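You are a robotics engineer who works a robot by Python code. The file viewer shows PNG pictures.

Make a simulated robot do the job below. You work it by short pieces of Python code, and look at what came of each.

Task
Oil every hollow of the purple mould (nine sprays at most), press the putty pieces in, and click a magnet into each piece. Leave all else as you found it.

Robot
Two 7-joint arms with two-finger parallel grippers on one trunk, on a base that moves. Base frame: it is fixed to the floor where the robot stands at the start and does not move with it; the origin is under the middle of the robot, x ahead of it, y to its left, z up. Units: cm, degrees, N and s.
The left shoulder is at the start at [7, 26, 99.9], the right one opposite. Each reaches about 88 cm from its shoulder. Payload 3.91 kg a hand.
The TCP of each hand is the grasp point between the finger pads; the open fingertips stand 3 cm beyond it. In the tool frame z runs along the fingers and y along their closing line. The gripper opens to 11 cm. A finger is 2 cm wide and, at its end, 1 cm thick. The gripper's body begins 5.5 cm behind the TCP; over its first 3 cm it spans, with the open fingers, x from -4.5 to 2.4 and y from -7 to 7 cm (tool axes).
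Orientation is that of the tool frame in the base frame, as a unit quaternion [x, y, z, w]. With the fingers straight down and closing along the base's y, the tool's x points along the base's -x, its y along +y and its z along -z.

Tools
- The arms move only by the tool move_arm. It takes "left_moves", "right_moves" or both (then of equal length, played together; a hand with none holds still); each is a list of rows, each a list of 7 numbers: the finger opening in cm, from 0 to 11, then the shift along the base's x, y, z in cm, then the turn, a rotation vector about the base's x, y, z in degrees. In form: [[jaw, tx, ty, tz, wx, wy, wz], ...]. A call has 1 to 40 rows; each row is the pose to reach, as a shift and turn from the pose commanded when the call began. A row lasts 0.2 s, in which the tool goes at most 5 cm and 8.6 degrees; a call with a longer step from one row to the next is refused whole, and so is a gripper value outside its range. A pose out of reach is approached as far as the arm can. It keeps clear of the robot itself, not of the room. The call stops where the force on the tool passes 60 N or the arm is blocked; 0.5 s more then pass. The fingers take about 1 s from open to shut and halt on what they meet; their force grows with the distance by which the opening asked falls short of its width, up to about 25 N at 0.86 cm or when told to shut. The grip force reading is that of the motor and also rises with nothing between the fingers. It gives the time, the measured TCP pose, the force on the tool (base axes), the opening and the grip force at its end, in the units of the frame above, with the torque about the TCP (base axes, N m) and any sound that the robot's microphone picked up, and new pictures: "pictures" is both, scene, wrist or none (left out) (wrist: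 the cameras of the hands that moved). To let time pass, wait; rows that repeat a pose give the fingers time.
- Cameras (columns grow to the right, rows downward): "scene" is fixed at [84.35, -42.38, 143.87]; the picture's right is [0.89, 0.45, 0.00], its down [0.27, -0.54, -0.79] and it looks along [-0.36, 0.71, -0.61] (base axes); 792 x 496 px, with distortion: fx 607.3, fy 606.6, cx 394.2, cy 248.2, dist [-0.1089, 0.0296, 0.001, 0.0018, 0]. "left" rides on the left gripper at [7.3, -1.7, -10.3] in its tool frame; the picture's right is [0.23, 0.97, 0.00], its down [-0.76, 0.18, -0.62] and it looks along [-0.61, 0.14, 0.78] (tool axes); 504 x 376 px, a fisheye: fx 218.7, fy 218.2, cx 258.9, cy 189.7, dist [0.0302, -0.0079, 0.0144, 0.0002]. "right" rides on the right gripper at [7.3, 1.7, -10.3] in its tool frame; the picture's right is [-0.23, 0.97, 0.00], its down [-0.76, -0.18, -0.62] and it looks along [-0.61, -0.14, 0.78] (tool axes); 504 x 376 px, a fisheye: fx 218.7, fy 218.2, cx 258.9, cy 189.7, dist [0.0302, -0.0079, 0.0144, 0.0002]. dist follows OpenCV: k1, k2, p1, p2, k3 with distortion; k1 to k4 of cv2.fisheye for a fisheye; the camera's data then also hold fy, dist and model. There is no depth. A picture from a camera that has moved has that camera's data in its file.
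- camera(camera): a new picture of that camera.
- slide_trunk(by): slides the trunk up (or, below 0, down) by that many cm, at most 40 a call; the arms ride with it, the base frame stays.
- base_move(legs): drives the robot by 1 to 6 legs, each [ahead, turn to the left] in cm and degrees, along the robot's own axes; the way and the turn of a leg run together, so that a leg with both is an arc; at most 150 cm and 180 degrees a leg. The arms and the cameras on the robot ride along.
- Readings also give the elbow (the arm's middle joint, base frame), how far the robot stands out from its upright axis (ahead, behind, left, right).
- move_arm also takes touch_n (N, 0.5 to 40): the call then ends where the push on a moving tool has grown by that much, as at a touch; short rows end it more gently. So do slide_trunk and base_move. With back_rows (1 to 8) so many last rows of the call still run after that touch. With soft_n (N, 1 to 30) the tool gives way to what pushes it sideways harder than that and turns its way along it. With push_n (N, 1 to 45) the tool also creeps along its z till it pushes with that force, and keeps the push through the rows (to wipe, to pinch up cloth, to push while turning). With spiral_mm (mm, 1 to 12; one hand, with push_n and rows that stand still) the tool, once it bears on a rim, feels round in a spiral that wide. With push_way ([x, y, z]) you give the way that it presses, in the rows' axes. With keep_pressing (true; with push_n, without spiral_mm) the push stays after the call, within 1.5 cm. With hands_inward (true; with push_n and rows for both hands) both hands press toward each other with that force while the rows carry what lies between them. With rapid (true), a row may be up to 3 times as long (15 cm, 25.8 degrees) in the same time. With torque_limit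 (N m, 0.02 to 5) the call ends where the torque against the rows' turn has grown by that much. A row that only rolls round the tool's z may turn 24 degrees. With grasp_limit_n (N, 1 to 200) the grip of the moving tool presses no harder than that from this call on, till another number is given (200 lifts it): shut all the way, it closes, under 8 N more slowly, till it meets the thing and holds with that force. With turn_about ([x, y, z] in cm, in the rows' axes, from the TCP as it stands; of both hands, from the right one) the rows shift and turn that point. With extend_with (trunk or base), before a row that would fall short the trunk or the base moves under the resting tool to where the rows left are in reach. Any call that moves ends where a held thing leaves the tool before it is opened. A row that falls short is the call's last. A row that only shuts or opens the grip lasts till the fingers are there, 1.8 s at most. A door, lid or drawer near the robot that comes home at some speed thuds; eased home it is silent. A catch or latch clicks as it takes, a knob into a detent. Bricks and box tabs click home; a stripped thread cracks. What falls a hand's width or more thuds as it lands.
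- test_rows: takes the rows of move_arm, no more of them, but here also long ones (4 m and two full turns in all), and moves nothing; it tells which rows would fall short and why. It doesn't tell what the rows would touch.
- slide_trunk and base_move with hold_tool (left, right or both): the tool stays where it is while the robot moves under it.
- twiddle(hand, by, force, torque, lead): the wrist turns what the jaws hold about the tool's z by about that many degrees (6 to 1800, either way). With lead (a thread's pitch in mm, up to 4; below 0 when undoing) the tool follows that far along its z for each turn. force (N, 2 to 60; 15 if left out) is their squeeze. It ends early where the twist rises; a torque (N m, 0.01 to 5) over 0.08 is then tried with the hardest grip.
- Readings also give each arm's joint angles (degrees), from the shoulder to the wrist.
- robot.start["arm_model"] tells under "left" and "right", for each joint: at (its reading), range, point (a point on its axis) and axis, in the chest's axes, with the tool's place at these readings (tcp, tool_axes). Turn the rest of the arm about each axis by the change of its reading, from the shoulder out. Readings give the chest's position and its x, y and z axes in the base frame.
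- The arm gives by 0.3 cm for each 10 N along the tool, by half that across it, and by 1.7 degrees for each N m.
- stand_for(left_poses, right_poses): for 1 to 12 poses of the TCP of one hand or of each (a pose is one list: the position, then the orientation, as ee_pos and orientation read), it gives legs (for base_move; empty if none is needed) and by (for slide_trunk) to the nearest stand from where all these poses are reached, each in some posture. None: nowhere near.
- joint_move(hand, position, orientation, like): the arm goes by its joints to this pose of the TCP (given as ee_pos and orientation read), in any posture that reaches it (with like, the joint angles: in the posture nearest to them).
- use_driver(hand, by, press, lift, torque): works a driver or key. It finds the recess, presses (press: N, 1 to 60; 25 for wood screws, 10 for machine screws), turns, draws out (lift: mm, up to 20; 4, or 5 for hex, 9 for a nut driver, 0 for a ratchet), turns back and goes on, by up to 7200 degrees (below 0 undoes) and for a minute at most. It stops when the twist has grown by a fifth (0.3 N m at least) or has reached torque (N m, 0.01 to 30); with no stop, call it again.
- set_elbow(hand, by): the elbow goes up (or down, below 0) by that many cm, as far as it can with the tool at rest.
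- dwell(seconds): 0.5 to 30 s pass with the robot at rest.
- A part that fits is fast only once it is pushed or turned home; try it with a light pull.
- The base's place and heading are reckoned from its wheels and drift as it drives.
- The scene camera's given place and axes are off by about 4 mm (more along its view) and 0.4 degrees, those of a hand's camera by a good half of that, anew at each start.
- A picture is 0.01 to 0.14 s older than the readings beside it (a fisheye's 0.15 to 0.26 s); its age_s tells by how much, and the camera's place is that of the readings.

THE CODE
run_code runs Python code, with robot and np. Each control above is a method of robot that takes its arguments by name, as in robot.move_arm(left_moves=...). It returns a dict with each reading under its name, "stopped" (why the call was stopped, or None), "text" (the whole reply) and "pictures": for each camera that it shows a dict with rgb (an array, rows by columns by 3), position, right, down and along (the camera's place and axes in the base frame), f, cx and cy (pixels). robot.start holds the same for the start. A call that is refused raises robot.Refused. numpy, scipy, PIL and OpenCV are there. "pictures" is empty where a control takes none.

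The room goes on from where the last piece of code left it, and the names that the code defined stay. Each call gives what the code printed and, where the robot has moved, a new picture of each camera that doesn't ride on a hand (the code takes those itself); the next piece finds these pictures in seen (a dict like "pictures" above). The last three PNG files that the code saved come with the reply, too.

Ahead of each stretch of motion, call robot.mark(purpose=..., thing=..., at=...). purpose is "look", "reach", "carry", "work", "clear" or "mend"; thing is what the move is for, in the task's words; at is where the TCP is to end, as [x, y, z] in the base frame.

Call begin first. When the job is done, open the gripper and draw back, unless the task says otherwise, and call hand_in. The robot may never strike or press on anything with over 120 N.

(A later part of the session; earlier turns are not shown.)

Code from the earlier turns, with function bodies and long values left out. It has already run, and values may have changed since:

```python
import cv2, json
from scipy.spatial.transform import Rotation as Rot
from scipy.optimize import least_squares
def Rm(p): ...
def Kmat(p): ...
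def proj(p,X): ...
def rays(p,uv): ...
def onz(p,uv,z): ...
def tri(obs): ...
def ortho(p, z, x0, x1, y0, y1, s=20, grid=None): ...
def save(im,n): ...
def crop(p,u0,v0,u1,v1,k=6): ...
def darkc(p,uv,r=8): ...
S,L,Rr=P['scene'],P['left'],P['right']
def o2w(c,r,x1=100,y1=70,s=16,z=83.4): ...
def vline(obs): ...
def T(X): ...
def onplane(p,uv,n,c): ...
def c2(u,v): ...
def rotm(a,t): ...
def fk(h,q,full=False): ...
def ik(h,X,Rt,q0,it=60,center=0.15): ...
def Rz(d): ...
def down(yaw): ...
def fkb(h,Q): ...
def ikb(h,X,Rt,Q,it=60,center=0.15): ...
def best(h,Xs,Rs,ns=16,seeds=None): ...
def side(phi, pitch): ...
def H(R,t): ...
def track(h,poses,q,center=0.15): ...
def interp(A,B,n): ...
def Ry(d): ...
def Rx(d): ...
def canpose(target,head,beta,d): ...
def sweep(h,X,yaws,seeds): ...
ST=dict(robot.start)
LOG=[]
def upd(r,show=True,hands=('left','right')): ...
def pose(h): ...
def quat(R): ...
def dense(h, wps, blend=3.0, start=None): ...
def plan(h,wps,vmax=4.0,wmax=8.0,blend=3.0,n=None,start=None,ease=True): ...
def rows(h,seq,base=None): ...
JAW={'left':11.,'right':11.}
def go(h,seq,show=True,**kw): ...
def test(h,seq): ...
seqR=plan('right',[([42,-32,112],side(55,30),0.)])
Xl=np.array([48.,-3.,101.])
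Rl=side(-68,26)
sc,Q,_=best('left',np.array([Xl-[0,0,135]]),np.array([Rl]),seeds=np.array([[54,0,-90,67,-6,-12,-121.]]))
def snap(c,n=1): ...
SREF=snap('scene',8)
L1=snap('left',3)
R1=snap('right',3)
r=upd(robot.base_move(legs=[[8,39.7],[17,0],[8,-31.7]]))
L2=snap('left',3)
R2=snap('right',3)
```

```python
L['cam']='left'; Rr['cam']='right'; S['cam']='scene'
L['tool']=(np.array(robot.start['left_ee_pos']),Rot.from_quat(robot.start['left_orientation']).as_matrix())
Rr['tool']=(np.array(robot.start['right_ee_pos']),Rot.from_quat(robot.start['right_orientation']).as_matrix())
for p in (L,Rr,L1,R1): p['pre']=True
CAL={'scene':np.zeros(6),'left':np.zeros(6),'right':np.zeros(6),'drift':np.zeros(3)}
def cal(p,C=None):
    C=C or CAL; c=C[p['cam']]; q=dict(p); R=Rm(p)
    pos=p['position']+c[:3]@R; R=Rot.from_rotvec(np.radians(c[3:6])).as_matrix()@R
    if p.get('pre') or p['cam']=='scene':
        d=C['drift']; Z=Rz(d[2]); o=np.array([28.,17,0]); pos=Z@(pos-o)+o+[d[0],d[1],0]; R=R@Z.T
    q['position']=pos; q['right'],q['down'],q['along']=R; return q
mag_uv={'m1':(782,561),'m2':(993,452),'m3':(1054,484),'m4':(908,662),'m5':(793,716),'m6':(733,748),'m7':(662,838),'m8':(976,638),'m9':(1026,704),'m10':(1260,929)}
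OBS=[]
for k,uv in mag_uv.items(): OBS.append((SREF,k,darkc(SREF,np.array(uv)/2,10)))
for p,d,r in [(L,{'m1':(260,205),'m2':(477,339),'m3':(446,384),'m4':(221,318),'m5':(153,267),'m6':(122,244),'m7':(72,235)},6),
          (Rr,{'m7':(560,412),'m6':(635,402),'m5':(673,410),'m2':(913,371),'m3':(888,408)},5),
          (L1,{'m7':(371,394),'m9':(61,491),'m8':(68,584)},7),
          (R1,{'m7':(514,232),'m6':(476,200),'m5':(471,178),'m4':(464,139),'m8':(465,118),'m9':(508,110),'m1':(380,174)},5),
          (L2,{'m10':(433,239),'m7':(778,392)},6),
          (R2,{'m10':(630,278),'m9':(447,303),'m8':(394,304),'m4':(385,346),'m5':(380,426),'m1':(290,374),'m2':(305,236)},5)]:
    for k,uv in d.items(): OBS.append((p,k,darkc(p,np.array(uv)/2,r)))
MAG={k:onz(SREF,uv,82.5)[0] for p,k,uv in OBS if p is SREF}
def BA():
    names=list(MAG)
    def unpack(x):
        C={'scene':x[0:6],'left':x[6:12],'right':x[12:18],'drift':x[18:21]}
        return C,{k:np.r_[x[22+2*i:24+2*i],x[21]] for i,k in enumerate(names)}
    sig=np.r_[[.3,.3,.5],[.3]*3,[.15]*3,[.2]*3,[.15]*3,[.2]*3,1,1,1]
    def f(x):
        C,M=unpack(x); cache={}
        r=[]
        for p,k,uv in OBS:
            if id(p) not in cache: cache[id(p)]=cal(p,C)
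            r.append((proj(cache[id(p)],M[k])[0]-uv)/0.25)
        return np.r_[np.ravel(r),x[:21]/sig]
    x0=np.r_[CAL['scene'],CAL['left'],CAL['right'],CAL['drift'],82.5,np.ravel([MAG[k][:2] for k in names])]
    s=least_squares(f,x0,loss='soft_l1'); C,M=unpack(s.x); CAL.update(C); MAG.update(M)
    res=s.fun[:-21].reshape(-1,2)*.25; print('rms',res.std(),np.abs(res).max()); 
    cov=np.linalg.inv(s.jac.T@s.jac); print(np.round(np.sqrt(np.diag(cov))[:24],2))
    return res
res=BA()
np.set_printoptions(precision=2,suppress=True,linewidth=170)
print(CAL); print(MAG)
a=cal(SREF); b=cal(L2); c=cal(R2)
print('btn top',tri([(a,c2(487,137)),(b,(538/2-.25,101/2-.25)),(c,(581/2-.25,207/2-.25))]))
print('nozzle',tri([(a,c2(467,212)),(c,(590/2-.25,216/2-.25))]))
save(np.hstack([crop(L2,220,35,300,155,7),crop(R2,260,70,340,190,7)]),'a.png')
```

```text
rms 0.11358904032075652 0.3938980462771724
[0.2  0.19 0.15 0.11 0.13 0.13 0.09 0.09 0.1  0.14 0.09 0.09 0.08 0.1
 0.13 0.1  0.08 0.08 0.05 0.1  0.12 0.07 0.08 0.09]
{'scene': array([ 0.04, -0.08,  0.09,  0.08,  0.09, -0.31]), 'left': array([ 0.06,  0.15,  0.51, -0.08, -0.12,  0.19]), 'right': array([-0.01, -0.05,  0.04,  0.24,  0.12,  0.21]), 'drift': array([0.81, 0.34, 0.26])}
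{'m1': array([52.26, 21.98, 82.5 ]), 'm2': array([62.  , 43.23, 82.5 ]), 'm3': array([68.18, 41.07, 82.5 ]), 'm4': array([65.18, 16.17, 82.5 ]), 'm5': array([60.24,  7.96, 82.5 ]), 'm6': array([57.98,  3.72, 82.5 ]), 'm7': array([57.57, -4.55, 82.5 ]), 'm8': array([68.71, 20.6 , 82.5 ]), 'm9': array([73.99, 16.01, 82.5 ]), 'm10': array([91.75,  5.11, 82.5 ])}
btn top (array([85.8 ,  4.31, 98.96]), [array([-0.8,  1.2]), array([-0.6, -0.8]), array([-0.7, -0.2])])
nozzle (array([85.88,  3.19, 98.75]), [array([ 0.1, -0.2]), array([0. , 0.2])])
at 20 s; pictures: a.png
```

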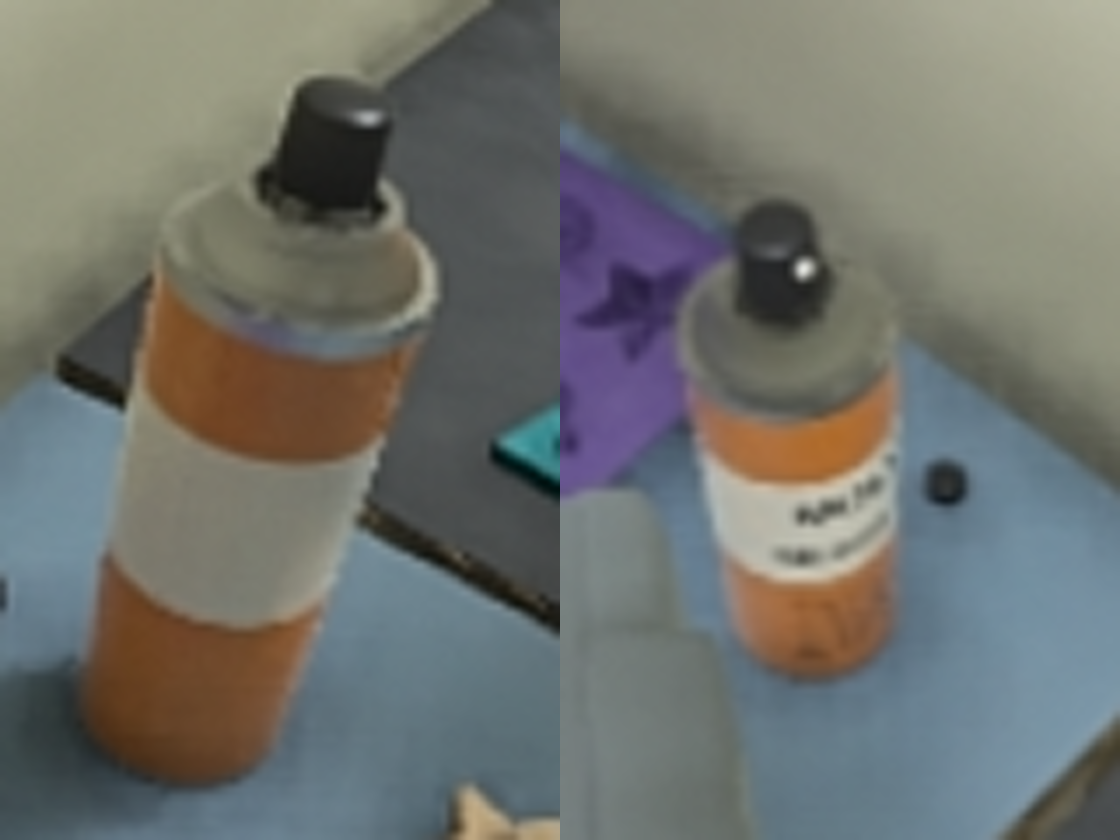

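```python
def cpx(u0,v0,k,u,v): return np.array([u0+(u+.5)/k-.5,v0+(v+.5)/k-.5])
BT,e=tri([(a,c2(487,135)),(b,cpx(220,35,7,342,100)),(c,cpx(260,70,7,217,228))]); print(BT,e)
NZ,e=tri([(a,c2(467,212)),(c,cpx(260,70,7,244,269))]); print(NZ,e,np.degrees(np.arctan2(*(NZ-BT)[1::-1])))
def circ(c,r,n=60,R=np.eye(3)): t=np.linspace(0,2*np.pi,n); return np.asarray(c)+np.c_[r*np.cos(t),r*np.sin(t),0*t]@R.T
def over(p,curves,box,k=6,col=(0,255,0)):
    im=crop(p,*box,k).copy()
    for cv in curves:
        uv=(proj(p,cv)-box[:2]+.5)*k-.5
        if len(uv)==1: cv2.circle(im,tuple(np.round(uv[0]).astype(int)),3,col,1)
        else: cv2.polylines(im,[np.round(uv*16).astype(np.int32)],False,col,1,cv2.LINE_AA,4)
    return im
cv=[circ([BT[0],BT[1],z],r) for z,r in [(82.2,2.5),(95.8,2.55),(BT[2],0.8)]]
save(np.hstack([over(b,cv,(220,35,300,155),7),over(c,cv,(260,70,340,190),7)]),'a.png'); save(over(a,cv,(540,335,650,480),6),'b.png')
save(np.vstack([ortho(a,84.1,70,96,8,46,s=24,grid=2),ortho(c,84.1,70,96,8,46,s=24,grid=2)]),'c.png')
```

```text
[85.85  4.29 99.1 ] [array([0.1, 0.9]), array([-0.3, -0.7]), array([-0.8,  0.1])]
[85.87  3.28 98.64] [array([ 0., -0.]), array([0. , 0.1])] -88.98707047560863
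at 20 s; pictures: a.png, b.png, c.png
```

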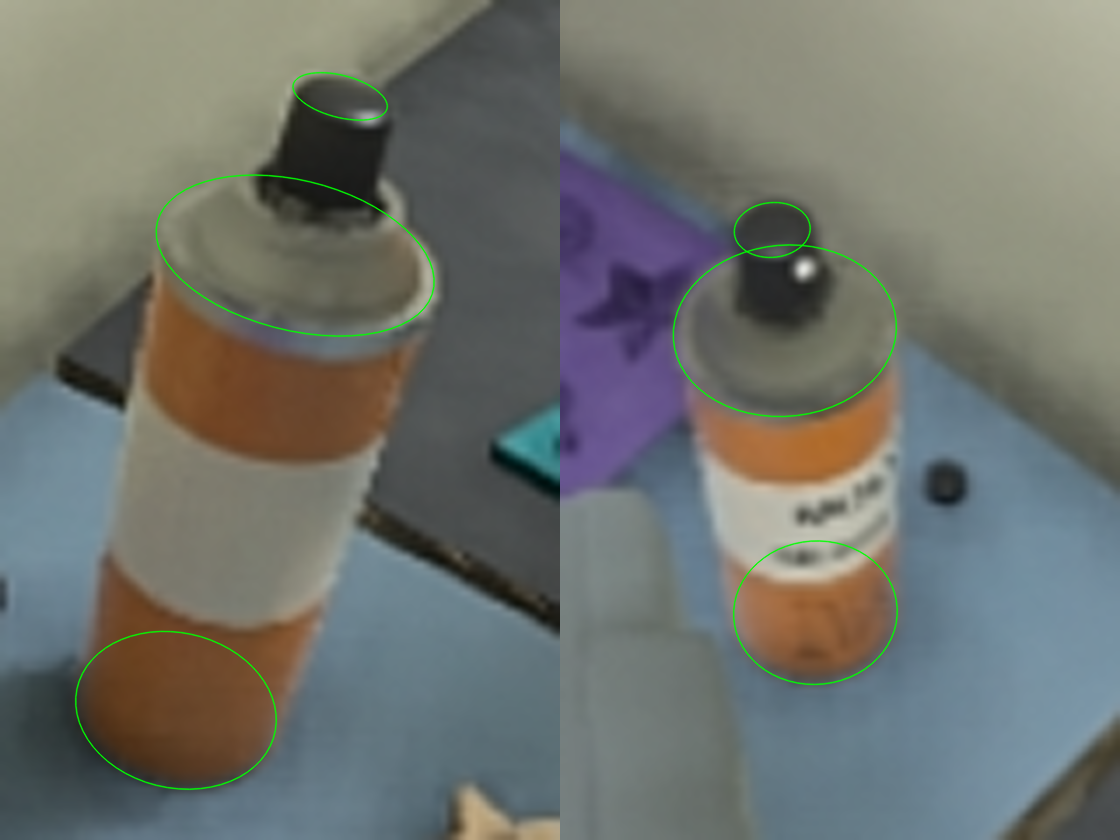

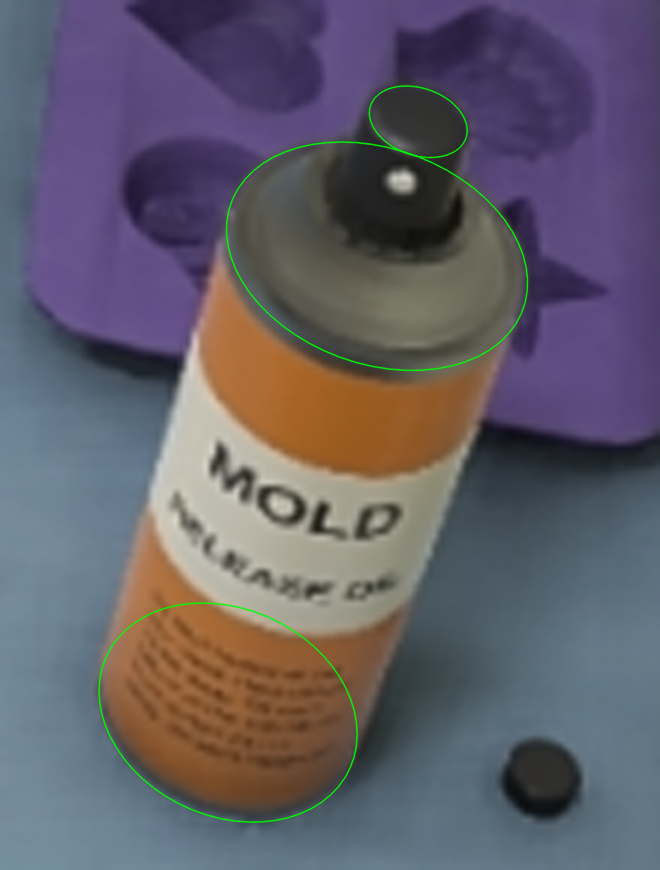

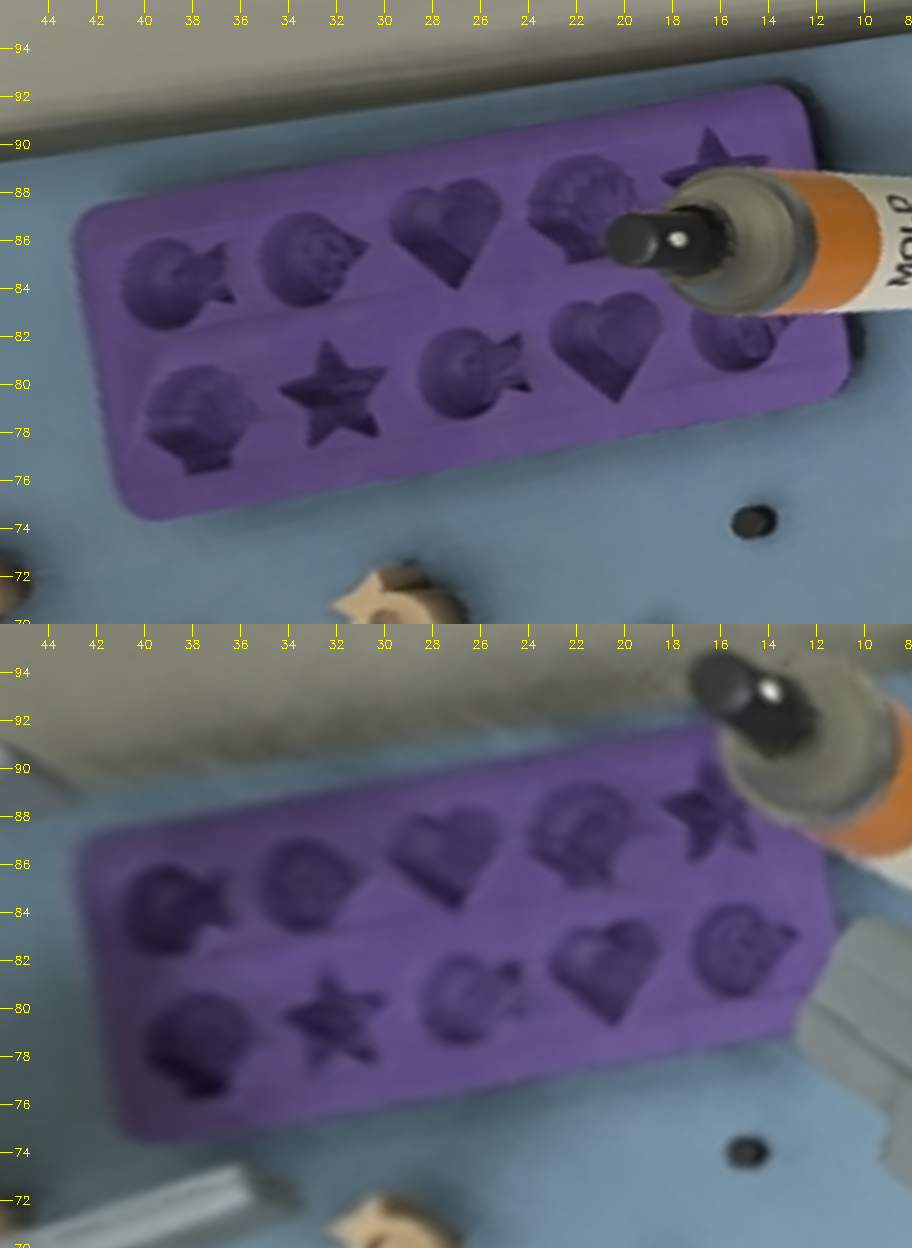

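```python
CAN=np.array([85.82,4.27,90.5]); Rg=side(-62,22); f=Rg[:,2]
seq=plan('left',[(CAN-8*f,Rg,8.0),(CAN,Rg,7.5)],vmax=3.0)
print(test('left',seq))
robot.mark(purpose='reach',thing='spray can',at=list(CAN))
go('left',seq)
L3=snap('left',2)
save(over(cal(L3),cv,(0,0,504,376),2),'a.png')
print(pose('left')[0]-CAN, np.degrees(Rot.from_matrix(pose('left')[1]@Rg.T).as_rotvec()))
```

```text
every row is in reach
t 22.3 stopped: None {"left joints allow a turn about the tool's z of": [90.0, -130.0]}
  left [85.82, 4.38, 90.41] F [0.3, -0.3, 0.4] open 7.54 0.1 q [47.6, -2.1, -86.9, 57.1, -6.1, 1.4, -131.1]
[ 0.    0.11 -0.09] [ 0.07  0.06 -0.29]
at 22 s; pictures: scene, a.png
```

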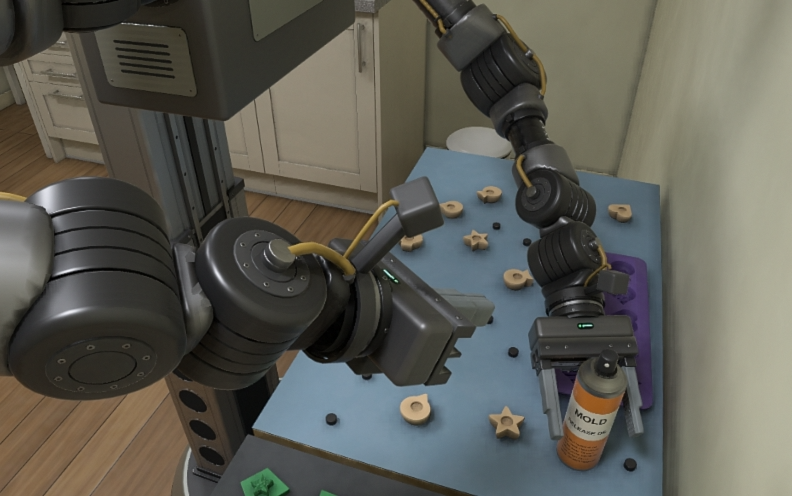

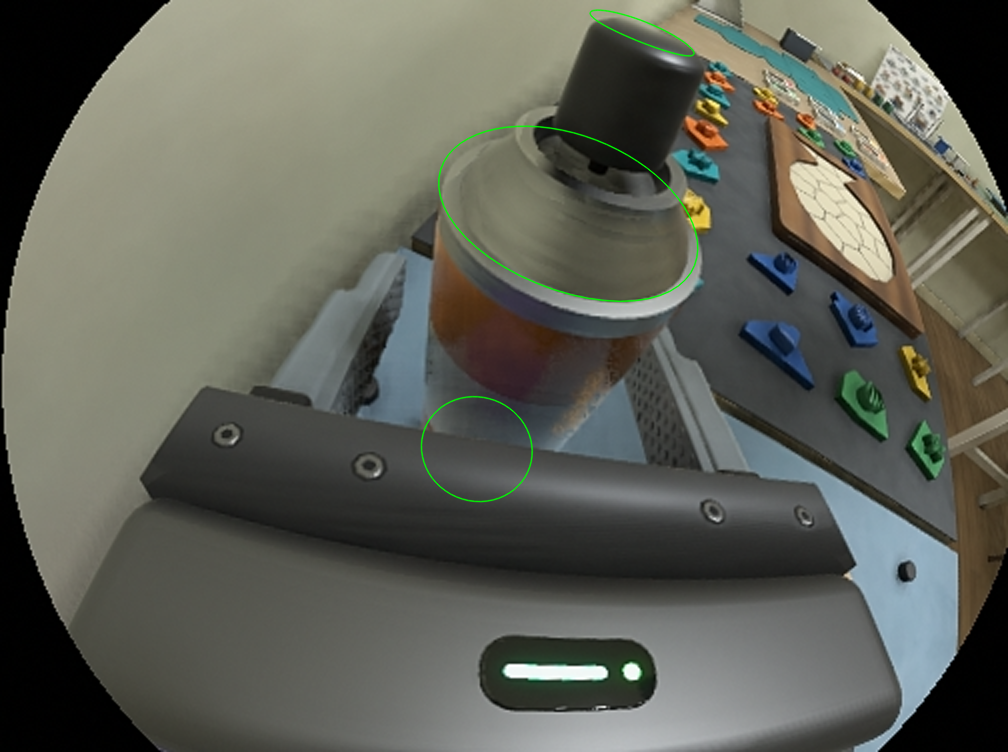

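```python
def jaw(h,j,n=1,show=True,**kw):
    r=robot.move_arm(**{h+'_moves':[[j,0,0,0,0,0,0]]*n},**kw); JAW[h]=j; return upd(r,show,(h,))
jaw('left',0.)
L4=snap('left',2); 
C0=H(Rz(-89),[85.83,4.27,98.62]); G0=H(pose('left')[1],pose('left')[0]); CG=np.linalg.inv(C0)@G0; CANG=pose('left')
MC=np.array([83.42,26.7,84.1]); MH=10.
mv=Rz(MH)@[0,1,0]; mu=Rz(MH)@[1,0,0]
def sprayposes(k,d=15,beta=72,gap=1.0,head=-88,du=0):
    C=canpose(MC+mv*5.8*k+mu*du,head,beta,d); G=C@CG
    ax=C[:3,2]; z=-ax; x=-C[:3,0]
    return (G[:3,3],G[:3,:3]),(C[:3,3]+ax*(0.48+3+gap),np.c_[x,np.cross(z,x),z]),C
for k in [2,0,-2]:
    Gl,Gr,C=sprayposes(k); print(k,Gl[0],Gr[0],'can bottom',C[:3,3]-16.4*C[:3,2],T(C[:3,3]-16.4*C[:3,2]))
Gl,Gr,C=sprayposes(2)
sl=plan('left',[(CAN+[0,0,5],Rg,0),(Gl[0]*[1,0,1]+[0,17,0],Rot.from_rotvec(.4*Rot.from_matrix(Gl[1]@Rg.T).as_rotvec()).as_matrix()@Rg,0),(Gl[0],Gl[1],0)],blend=5)
print(len(sl),test('left',sl))
save(crop(L4,0,0,504,376,2),'a.png')
```

```text
t 23.4 stopped: None {"left joints allow a turn about the tool's z of": [90.0, -130.0]}
  left [85.8, 4.41, 90.39] F [-0.4, -0.2, 0.6] open 4.94 24.6 q [47.6, -2.2, -86.9, 57.0, -6.1, 1.4, -131.2]
2 [80.93 50.9  96.81] [ 81.38  38.78 100.61] can bottom [80.69 58.62 94.15] [88.06 46.82]
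0 [82.95 39.48 96.81] [ 83.4   27.35 100.61] can bottom [82.7  47.2  94.15] [88.47 35.23]
-2 [84.96 28.05 96.81] [ 85.41  15.93 100.61] can bottom [84.72 35.77 94.15] [88.87 23.64]
15 every row is in reach
at 23 s; pictures: scene, a.png
```

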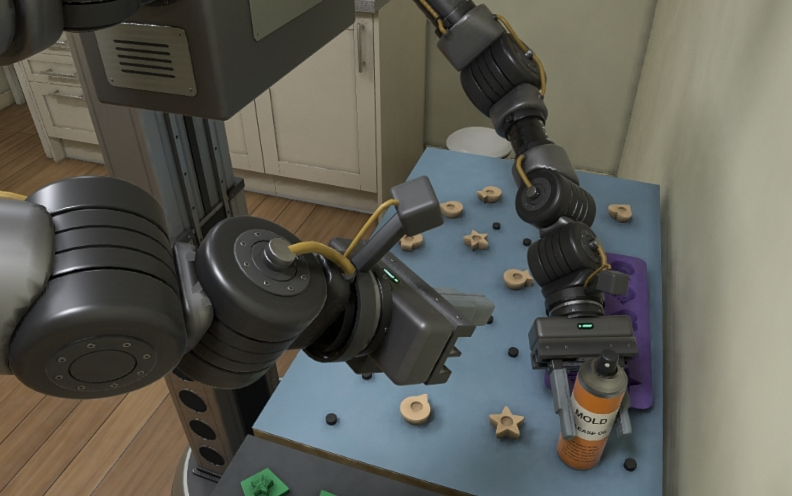

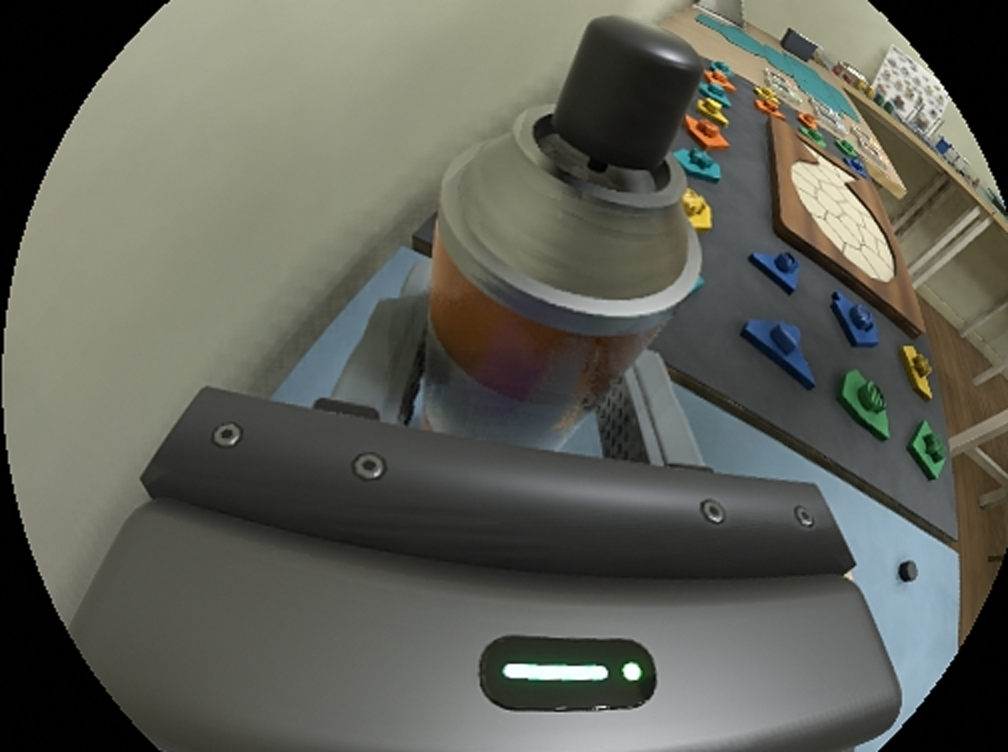

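```python
def both(sl,sr,dl=0,dr=0):
    pl=pose('left')+(JAW['left'],); pr=pose('right')+(JAW['right'],)
    sl=[pl]*dl+list(sl); sr=[pr]*dr+list(sr); n=max(len(sl),len(sr))
    return sl+[sl[-1] if sl else pl]*(n-len(sl)),sr+[sr[-1] if sr else pr]*(n-len(sr))
def go2(sl,sr,show=True,**kw):
    r=robot.move_arm(left_moves=rows('left',sl),right_moves=rows('right',sr),**kw); JAW['left']=sl[-1][2]; JAW['right']=sr[-1][2]; return upd(r,show)
def test2(sl,sr): return robot.test_rows(left_moves=rows('left',sl),right_moves=rows('right',sr))['text']
Gl,Gr,C=sprayposes(1.9,gap=2.0)
sl=plan('left',[(CAN+[0,0,5],Rg,0),(Gl[0]*[1,0,1]+[0,17,0],Rot.from_rotvec(.4*Rot.from_matrix(Gl[1]@Rg.T).as_rotvec()).as_matrix()@Rg,0),(Gl[0],Gl[1],0)],blend=5)
sr=plan('right',[(Gr[0]-14*Gr[1][:,2],Gr[1],0),(Gr[0],Gr[1],0)],blend=6)
sl,sr=both(sl,sr,0,4)
for (p,R,j),(p2,R2_,j2) in zip(sl,sr):
    Cc=H(R,p)@np.linalg.inv(CG); print(np.round(np.linalg.norm(Cc[:3,3]-(p2+3*R2_[:,2])),1),np.round((Cc[:3,3]-16.4*Cc[:3,2])[2],1),end=' | ')
tt=test2(sl,sr); print(tt)
if 'every row is in reach' in tt:
    robot.mark(purpose='carry',thing='spray can over the purple mould',at=list(Gl[0]))
    go2(sl,sr)
    L5=snap('left',4); R5=snap('right',4); S5=snap('scene',6)
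    save(crop(L5,0,0,504,376,2),'a.png'); save(crop(R5,0,0,504,376,2),'b.png')
```

```text
18.4 84.1 | 17.5 87.0 | 17.8 87.8 | 19.0 88.3 | 18.8 89.0 | 17.5 89.6 | 16.6 90.1 | 16.0 90.5 | 15.4 91.0 | 15.0 91.5 | 14.6 92.1 | 14.3 92.7 | 14.1 93.3 | 13.9 93.9 | 11.4 94.2 | 7.6 94.2 | 3.8 94.2 | 2.5 94.2 | every row is in reach
t 27.5 stopped: None {"left joints allow a turn about the tool's z of": [60.0, -290.0], "right joints allow a turn about the tool's z of": [340.0, -80.0]}
  left [80.92, 49.94, 97.01] F [0.6, 0.0, -1.3] open 4.94 24.6 q [76.9, 37.3, -97.4, 103.3, -68.2, -37.9, -114.9]
  right [81.57, 37.4, 100.93] F [0.2, -0.3, 0.2] open 0.01 19.8 q [64.8, 11.6, -98.7, 75.5, -5.2, 13.5, -116.7]
at 28 s; pictures: scene, a.png, b.png
```

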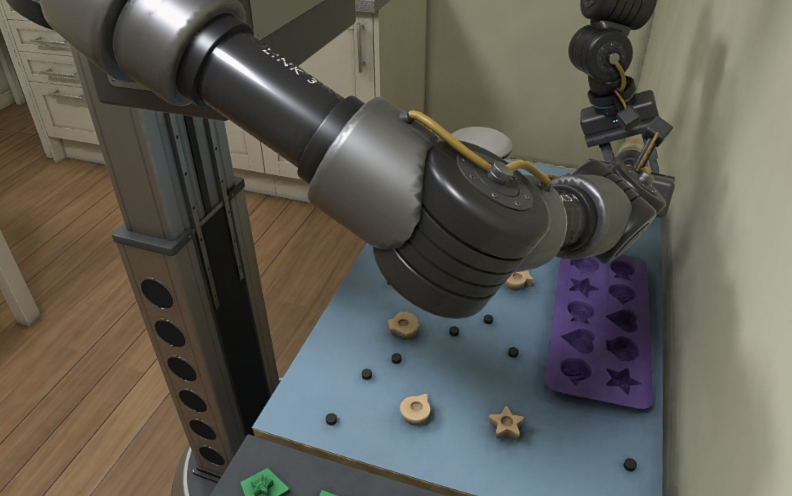

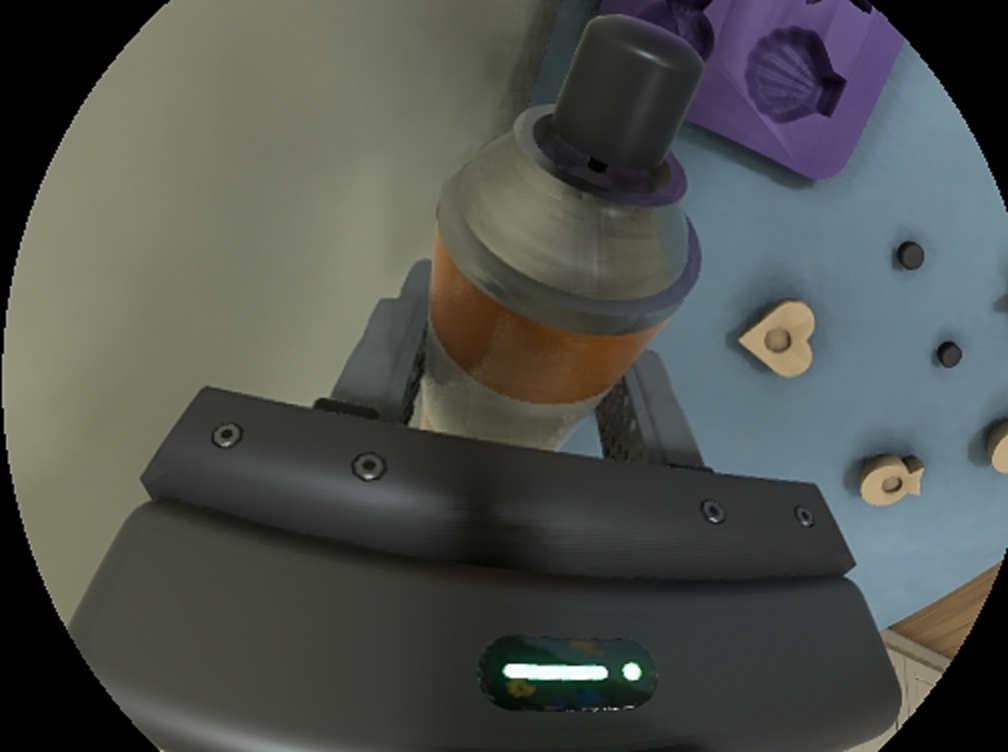

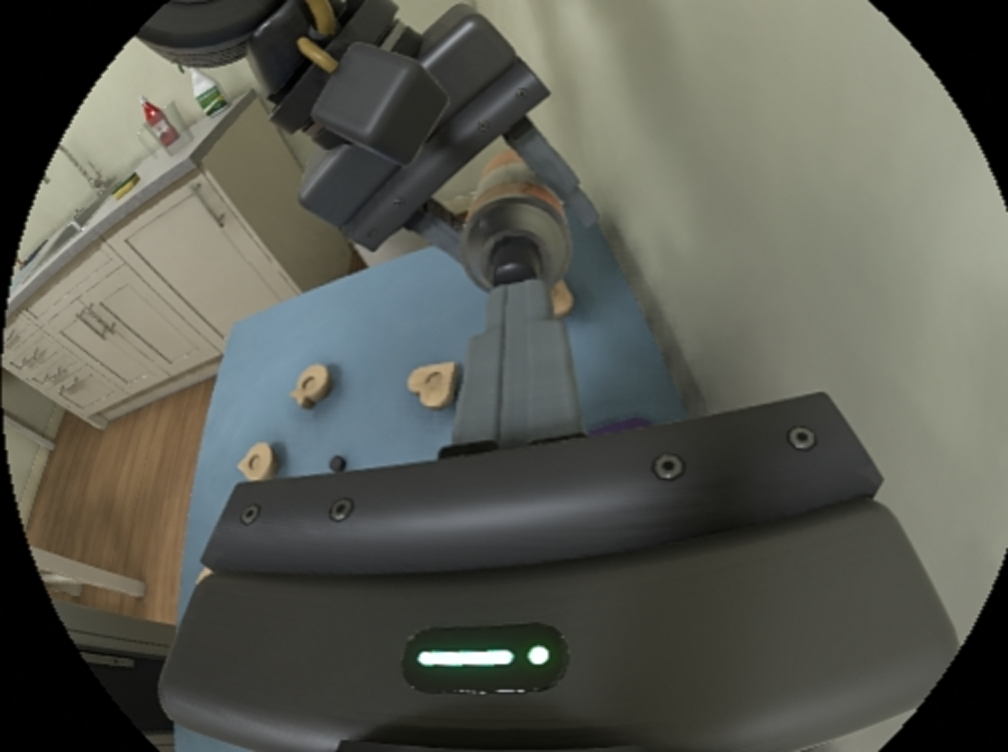

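```python
def cannow():
    p,R=pose('left'); return H(R,p)@np.linalg.inv(CG)
def aim():
    C=cannow(); n=C[:3,0]; o=C[:3,3]+0.9*n; t=(84.1-o[2])/n[2]; x=o+t*n
    p,R=pose('right'); tip=np.linalg.inv(C)@np.r_[p+3*R[:,2],1]
    return x,t,((x-MC)@mu,(x-MC)@mv),tip[:3]-[0,0,0.48]
print(aim())
def spray(touch=14,back=1.0,step=0.3,extra=1.5):
    C=cannow(); ax=C[:3,2]; p,R=pose('right'); gap=aim()[3][2]
    off=aim()[3].copy(); off[2]=0; p1=p-C[:3,:3]@off
    ds=[gap-0.6] if gap>1.0 else []
    if gap>1.6: ds=[(gap-0.6)/2,gap-0.6]
    d=ds[-1] if ds else 0
    while d<gap+extra-1e-6: d=min(d+step,gap+extra); ds.append(d)
    dl=ds[-1]; ds+=[dl-(1.3+back)*0.7,dl-(1.3+back)]
    seq=[(p1-ax*d,R,0.) for d in ds]
    return go('right',seq,touch_n=touch,back_rows=2)
robot.mark(purpose='work',thing='spray the hollows of the purple mould',at=list(pose('right')[0]-2.5*cannow()[:3,2]))
r=spray(); print(r['text']); print(aim())
L6=snap('left',4); S6=snap('scene',6)
save(np.hstack([crop(L5,280,0,480,110,4),crop(L6,280,0,480,110,4)]),'a.png'); save(np.hstack([crop(S5,530,230,680,420,5),crop(S6,530,230,680,420,5)]),'b.png')
```

```text
(array([81.48, 37.08, 84.1 ]), np.float64(15.225548542342818), (np.float64(-0.10370545422918785), np.float64(10.56030289050429)), array([0.01, 0.15, 1.44]))
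t 30.6 stopped: None {"right joints allow a turn about the tool's z of": [340.0, -90.0], 'heard': 'click'}
  right [81.48, 37.95, 100.82] F [-0.4, 0.2, 0.1] open 0.01 19.6 q [64.4, 10.7, -98.7, 74.5, -5.1, 13.4, -117.1]
time: 30.6
left_ee_pos: [80.93, 49.93, 97.0]
left_orientation: [0.755, -0.617, 0.127, -0.181]
left_wrist_force: [1.0, 0.3, -0.8]
left_moment: [-0.03, 0.02, 0.02]
left_opening: 4.94
left_gripper_force: 24.5
left_joint angles: [76.9, 37.3, -97.4, 103.3, -68.2, -37.9, -115.0]
left_elbow: [60.45, 67.91, 127.26]
right_ee_pos: [81.48, 37.95, 100.82]
right_orientation: [0.561, 0.582, 0.409, -0.424]
right_wrist_force: [-0.4, 0.2, 0.1]
right_moment: [0.01, 0.0, -0.01]
right_opening: 0.01
right_gripper_force: 19.6
right_joint angles: [64.4, 10.7, -98.7, 74.5, -5.1, 13.4, -117.1]
right_elbow: [72.72, -7.66, 118.09]
right joints allow a turn about the tool's z of: [340.0, -90.0]
trunk travel left (down, up): [-85.9, 8.1]
robot x, y, heading: [28.46, 16.89, 7.5]
stands out: [60.7, 28.4, 53.5, 37.3]
chest position: [28.63, 16.88, 134.9]
chest axes: [[0.9912, 0.1324, -0.0004], [-0.1324, 0.9912, 0.0001], [0.0004, -0.0001, 1.0]]
heard: click
(array([81.48, 37.08, 84.1 ]), np.float64(15.210286431061753), (np.float64(-0.10669235599434118), np.float64(10.559518864242857)), array([-0.07,  0.09,  0.88]))
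at 31 s; pictures: scene, a.png, b.png
```

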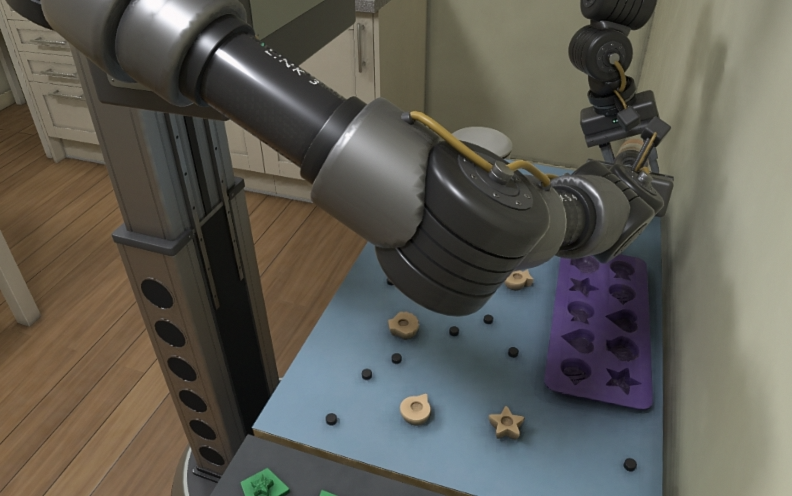

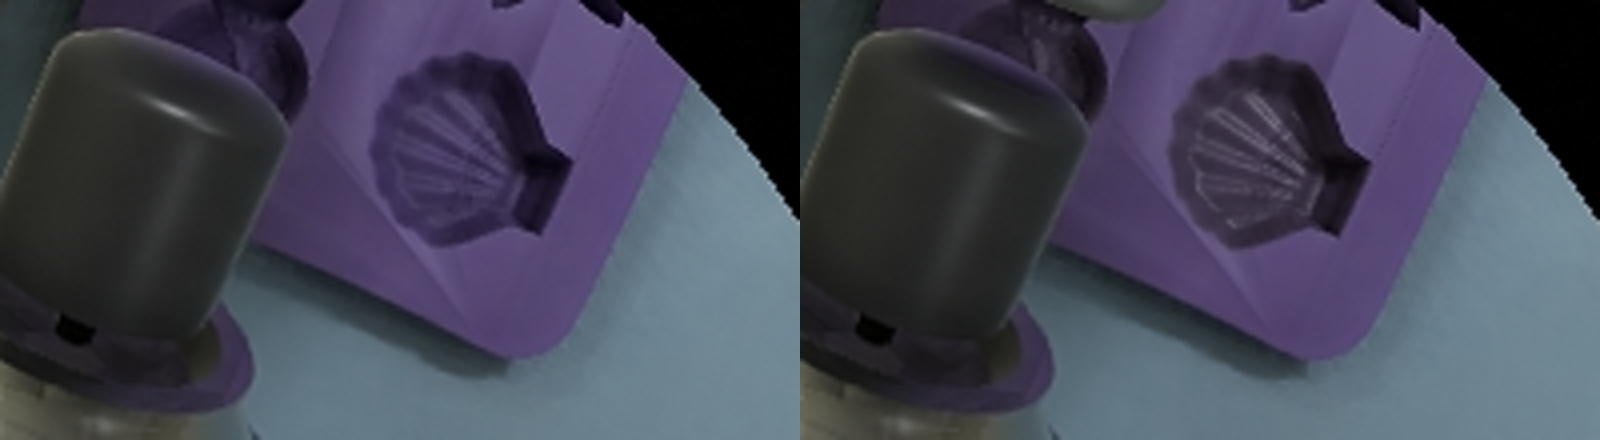

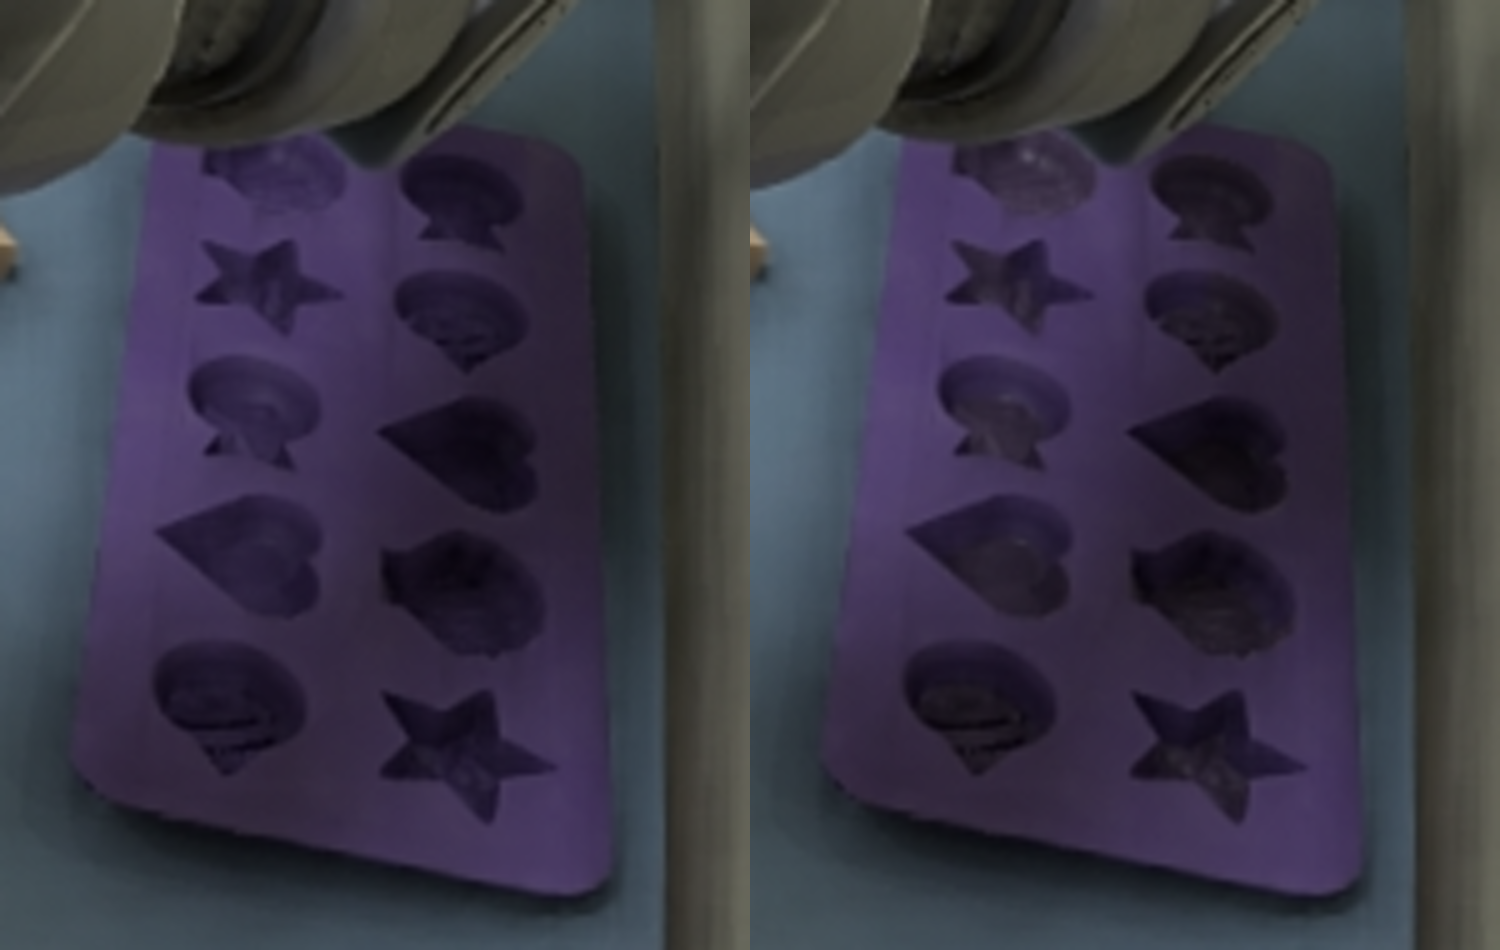

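```python
def chroma(p):
    im=cv2.GaussianBlur(p['rgb'].astype(np.float32),(0,0),0.6); return np.log((im[...,2]+4)/(im[...,1]+4))
def showdiff(p,q,box=(530,230,680,420),k=5):
    d=chroma(p)-chroma(q); u0,v0,u1,v1=box
    g=np.clip(d[v0:v1,u0:u1]/0.4*255,0,255).astype(np.uint8)
    return cv2.applyColorMap(cv2.resize(g,None,fx=k,fy=k,interpolation=cv2.INTER_CUBIC),cv2.COLORMAP_TURBO)[...,::-1]
def bright(im,g=2.0): return np.clip(im.astype(float)*g,0,255).astype(np.uint8)
save(np.hstack([showdiff(S5,S6),bright(crop(S6,530,230,680,420,5),2.2)]),'a.png')
```

```text
at 31 s; pictures: a.png
```

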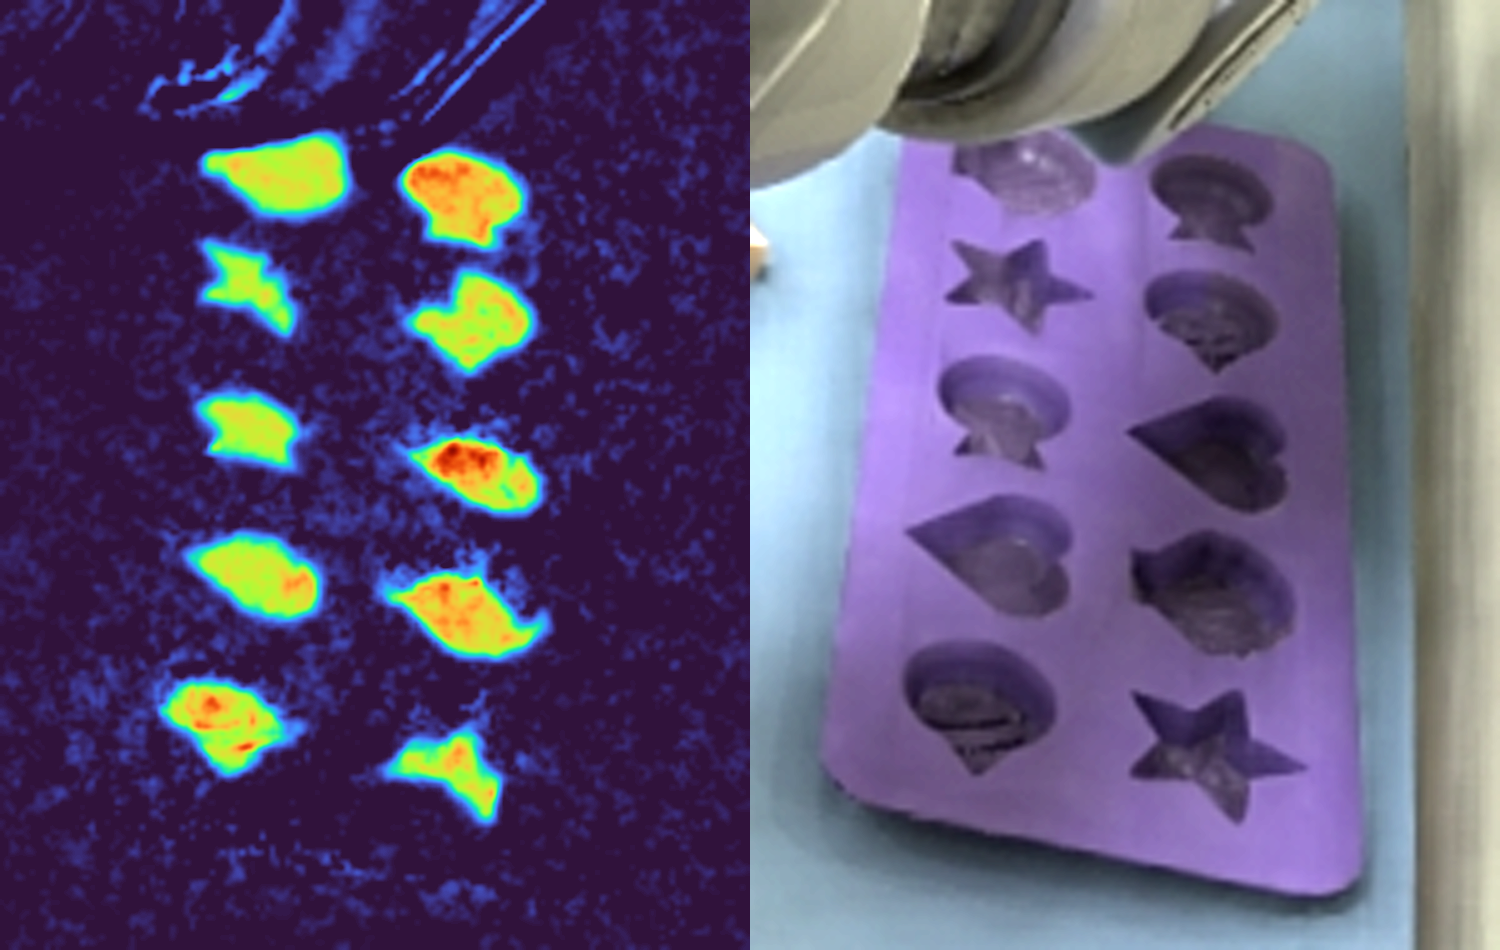

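```python
def nextpair(along):
    d=mv*(along-aim()[2][1])-mu*aim()[2][0]
    pl,Rl_=pose('left'); pr,Rr_=pose('right')
    sl=plan('left',[(pl+d,Rl_,0)],vmax=2.5); sr=plan('right',[(pr+d,Rr_,0)],n=len(sl))
    robot.mark(purpose='carry',thing='spray can over the next hollows',at=list(pl+d))
    go2(sl,sr,show=False); print(aim())
nextpair(5.8-2.0)
robot.mark(purpose='work',thing='spray the hollows of the purple mould',at=list(pose('right')[0]-2.0*cannow()[:3,2]))
r=spray(); print(aim())
L7=snap('left',4); S7=snap('scene',6)
save(bright(crop(L7,280,0,504,200,5),1.8),'a.png'); save(np.hstack([showdiff(S5,S7),bright(crop(S7,530,230,680,420,5),2.2)]),'b.png')
```

```text
(array([82.8 , 30.77, 84.1 ]), np.float64(15.141395855707113), (np.float64(0.0986057857286814), np.float64(4.113306359095224)), array([-0.13, -0.16,  1.33]))
t 34.8 stopped: None {"right joints allow a turn about the tool's z of": [350.0, -80.0], 'a touch in row 9; it went on from row 10': '', 'heard': 'click'}
  right [82.8, 32.38, 100.13] F [0.0, -0.1, -0.3] open 0.01 19.0 q [65.2, 17.6, -100.7, 77.8, -3.3, 17.0, -117.4]
(array([82.88, 31.36, 84.1 ]), np.float64(14.825247749829266), (np.float64(0.27537224590918374), np.float64(4.683801693320683)), array([0.15, 0.02, 0.42]))
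at 35 s; pictures: scene, a.png, b.png
```

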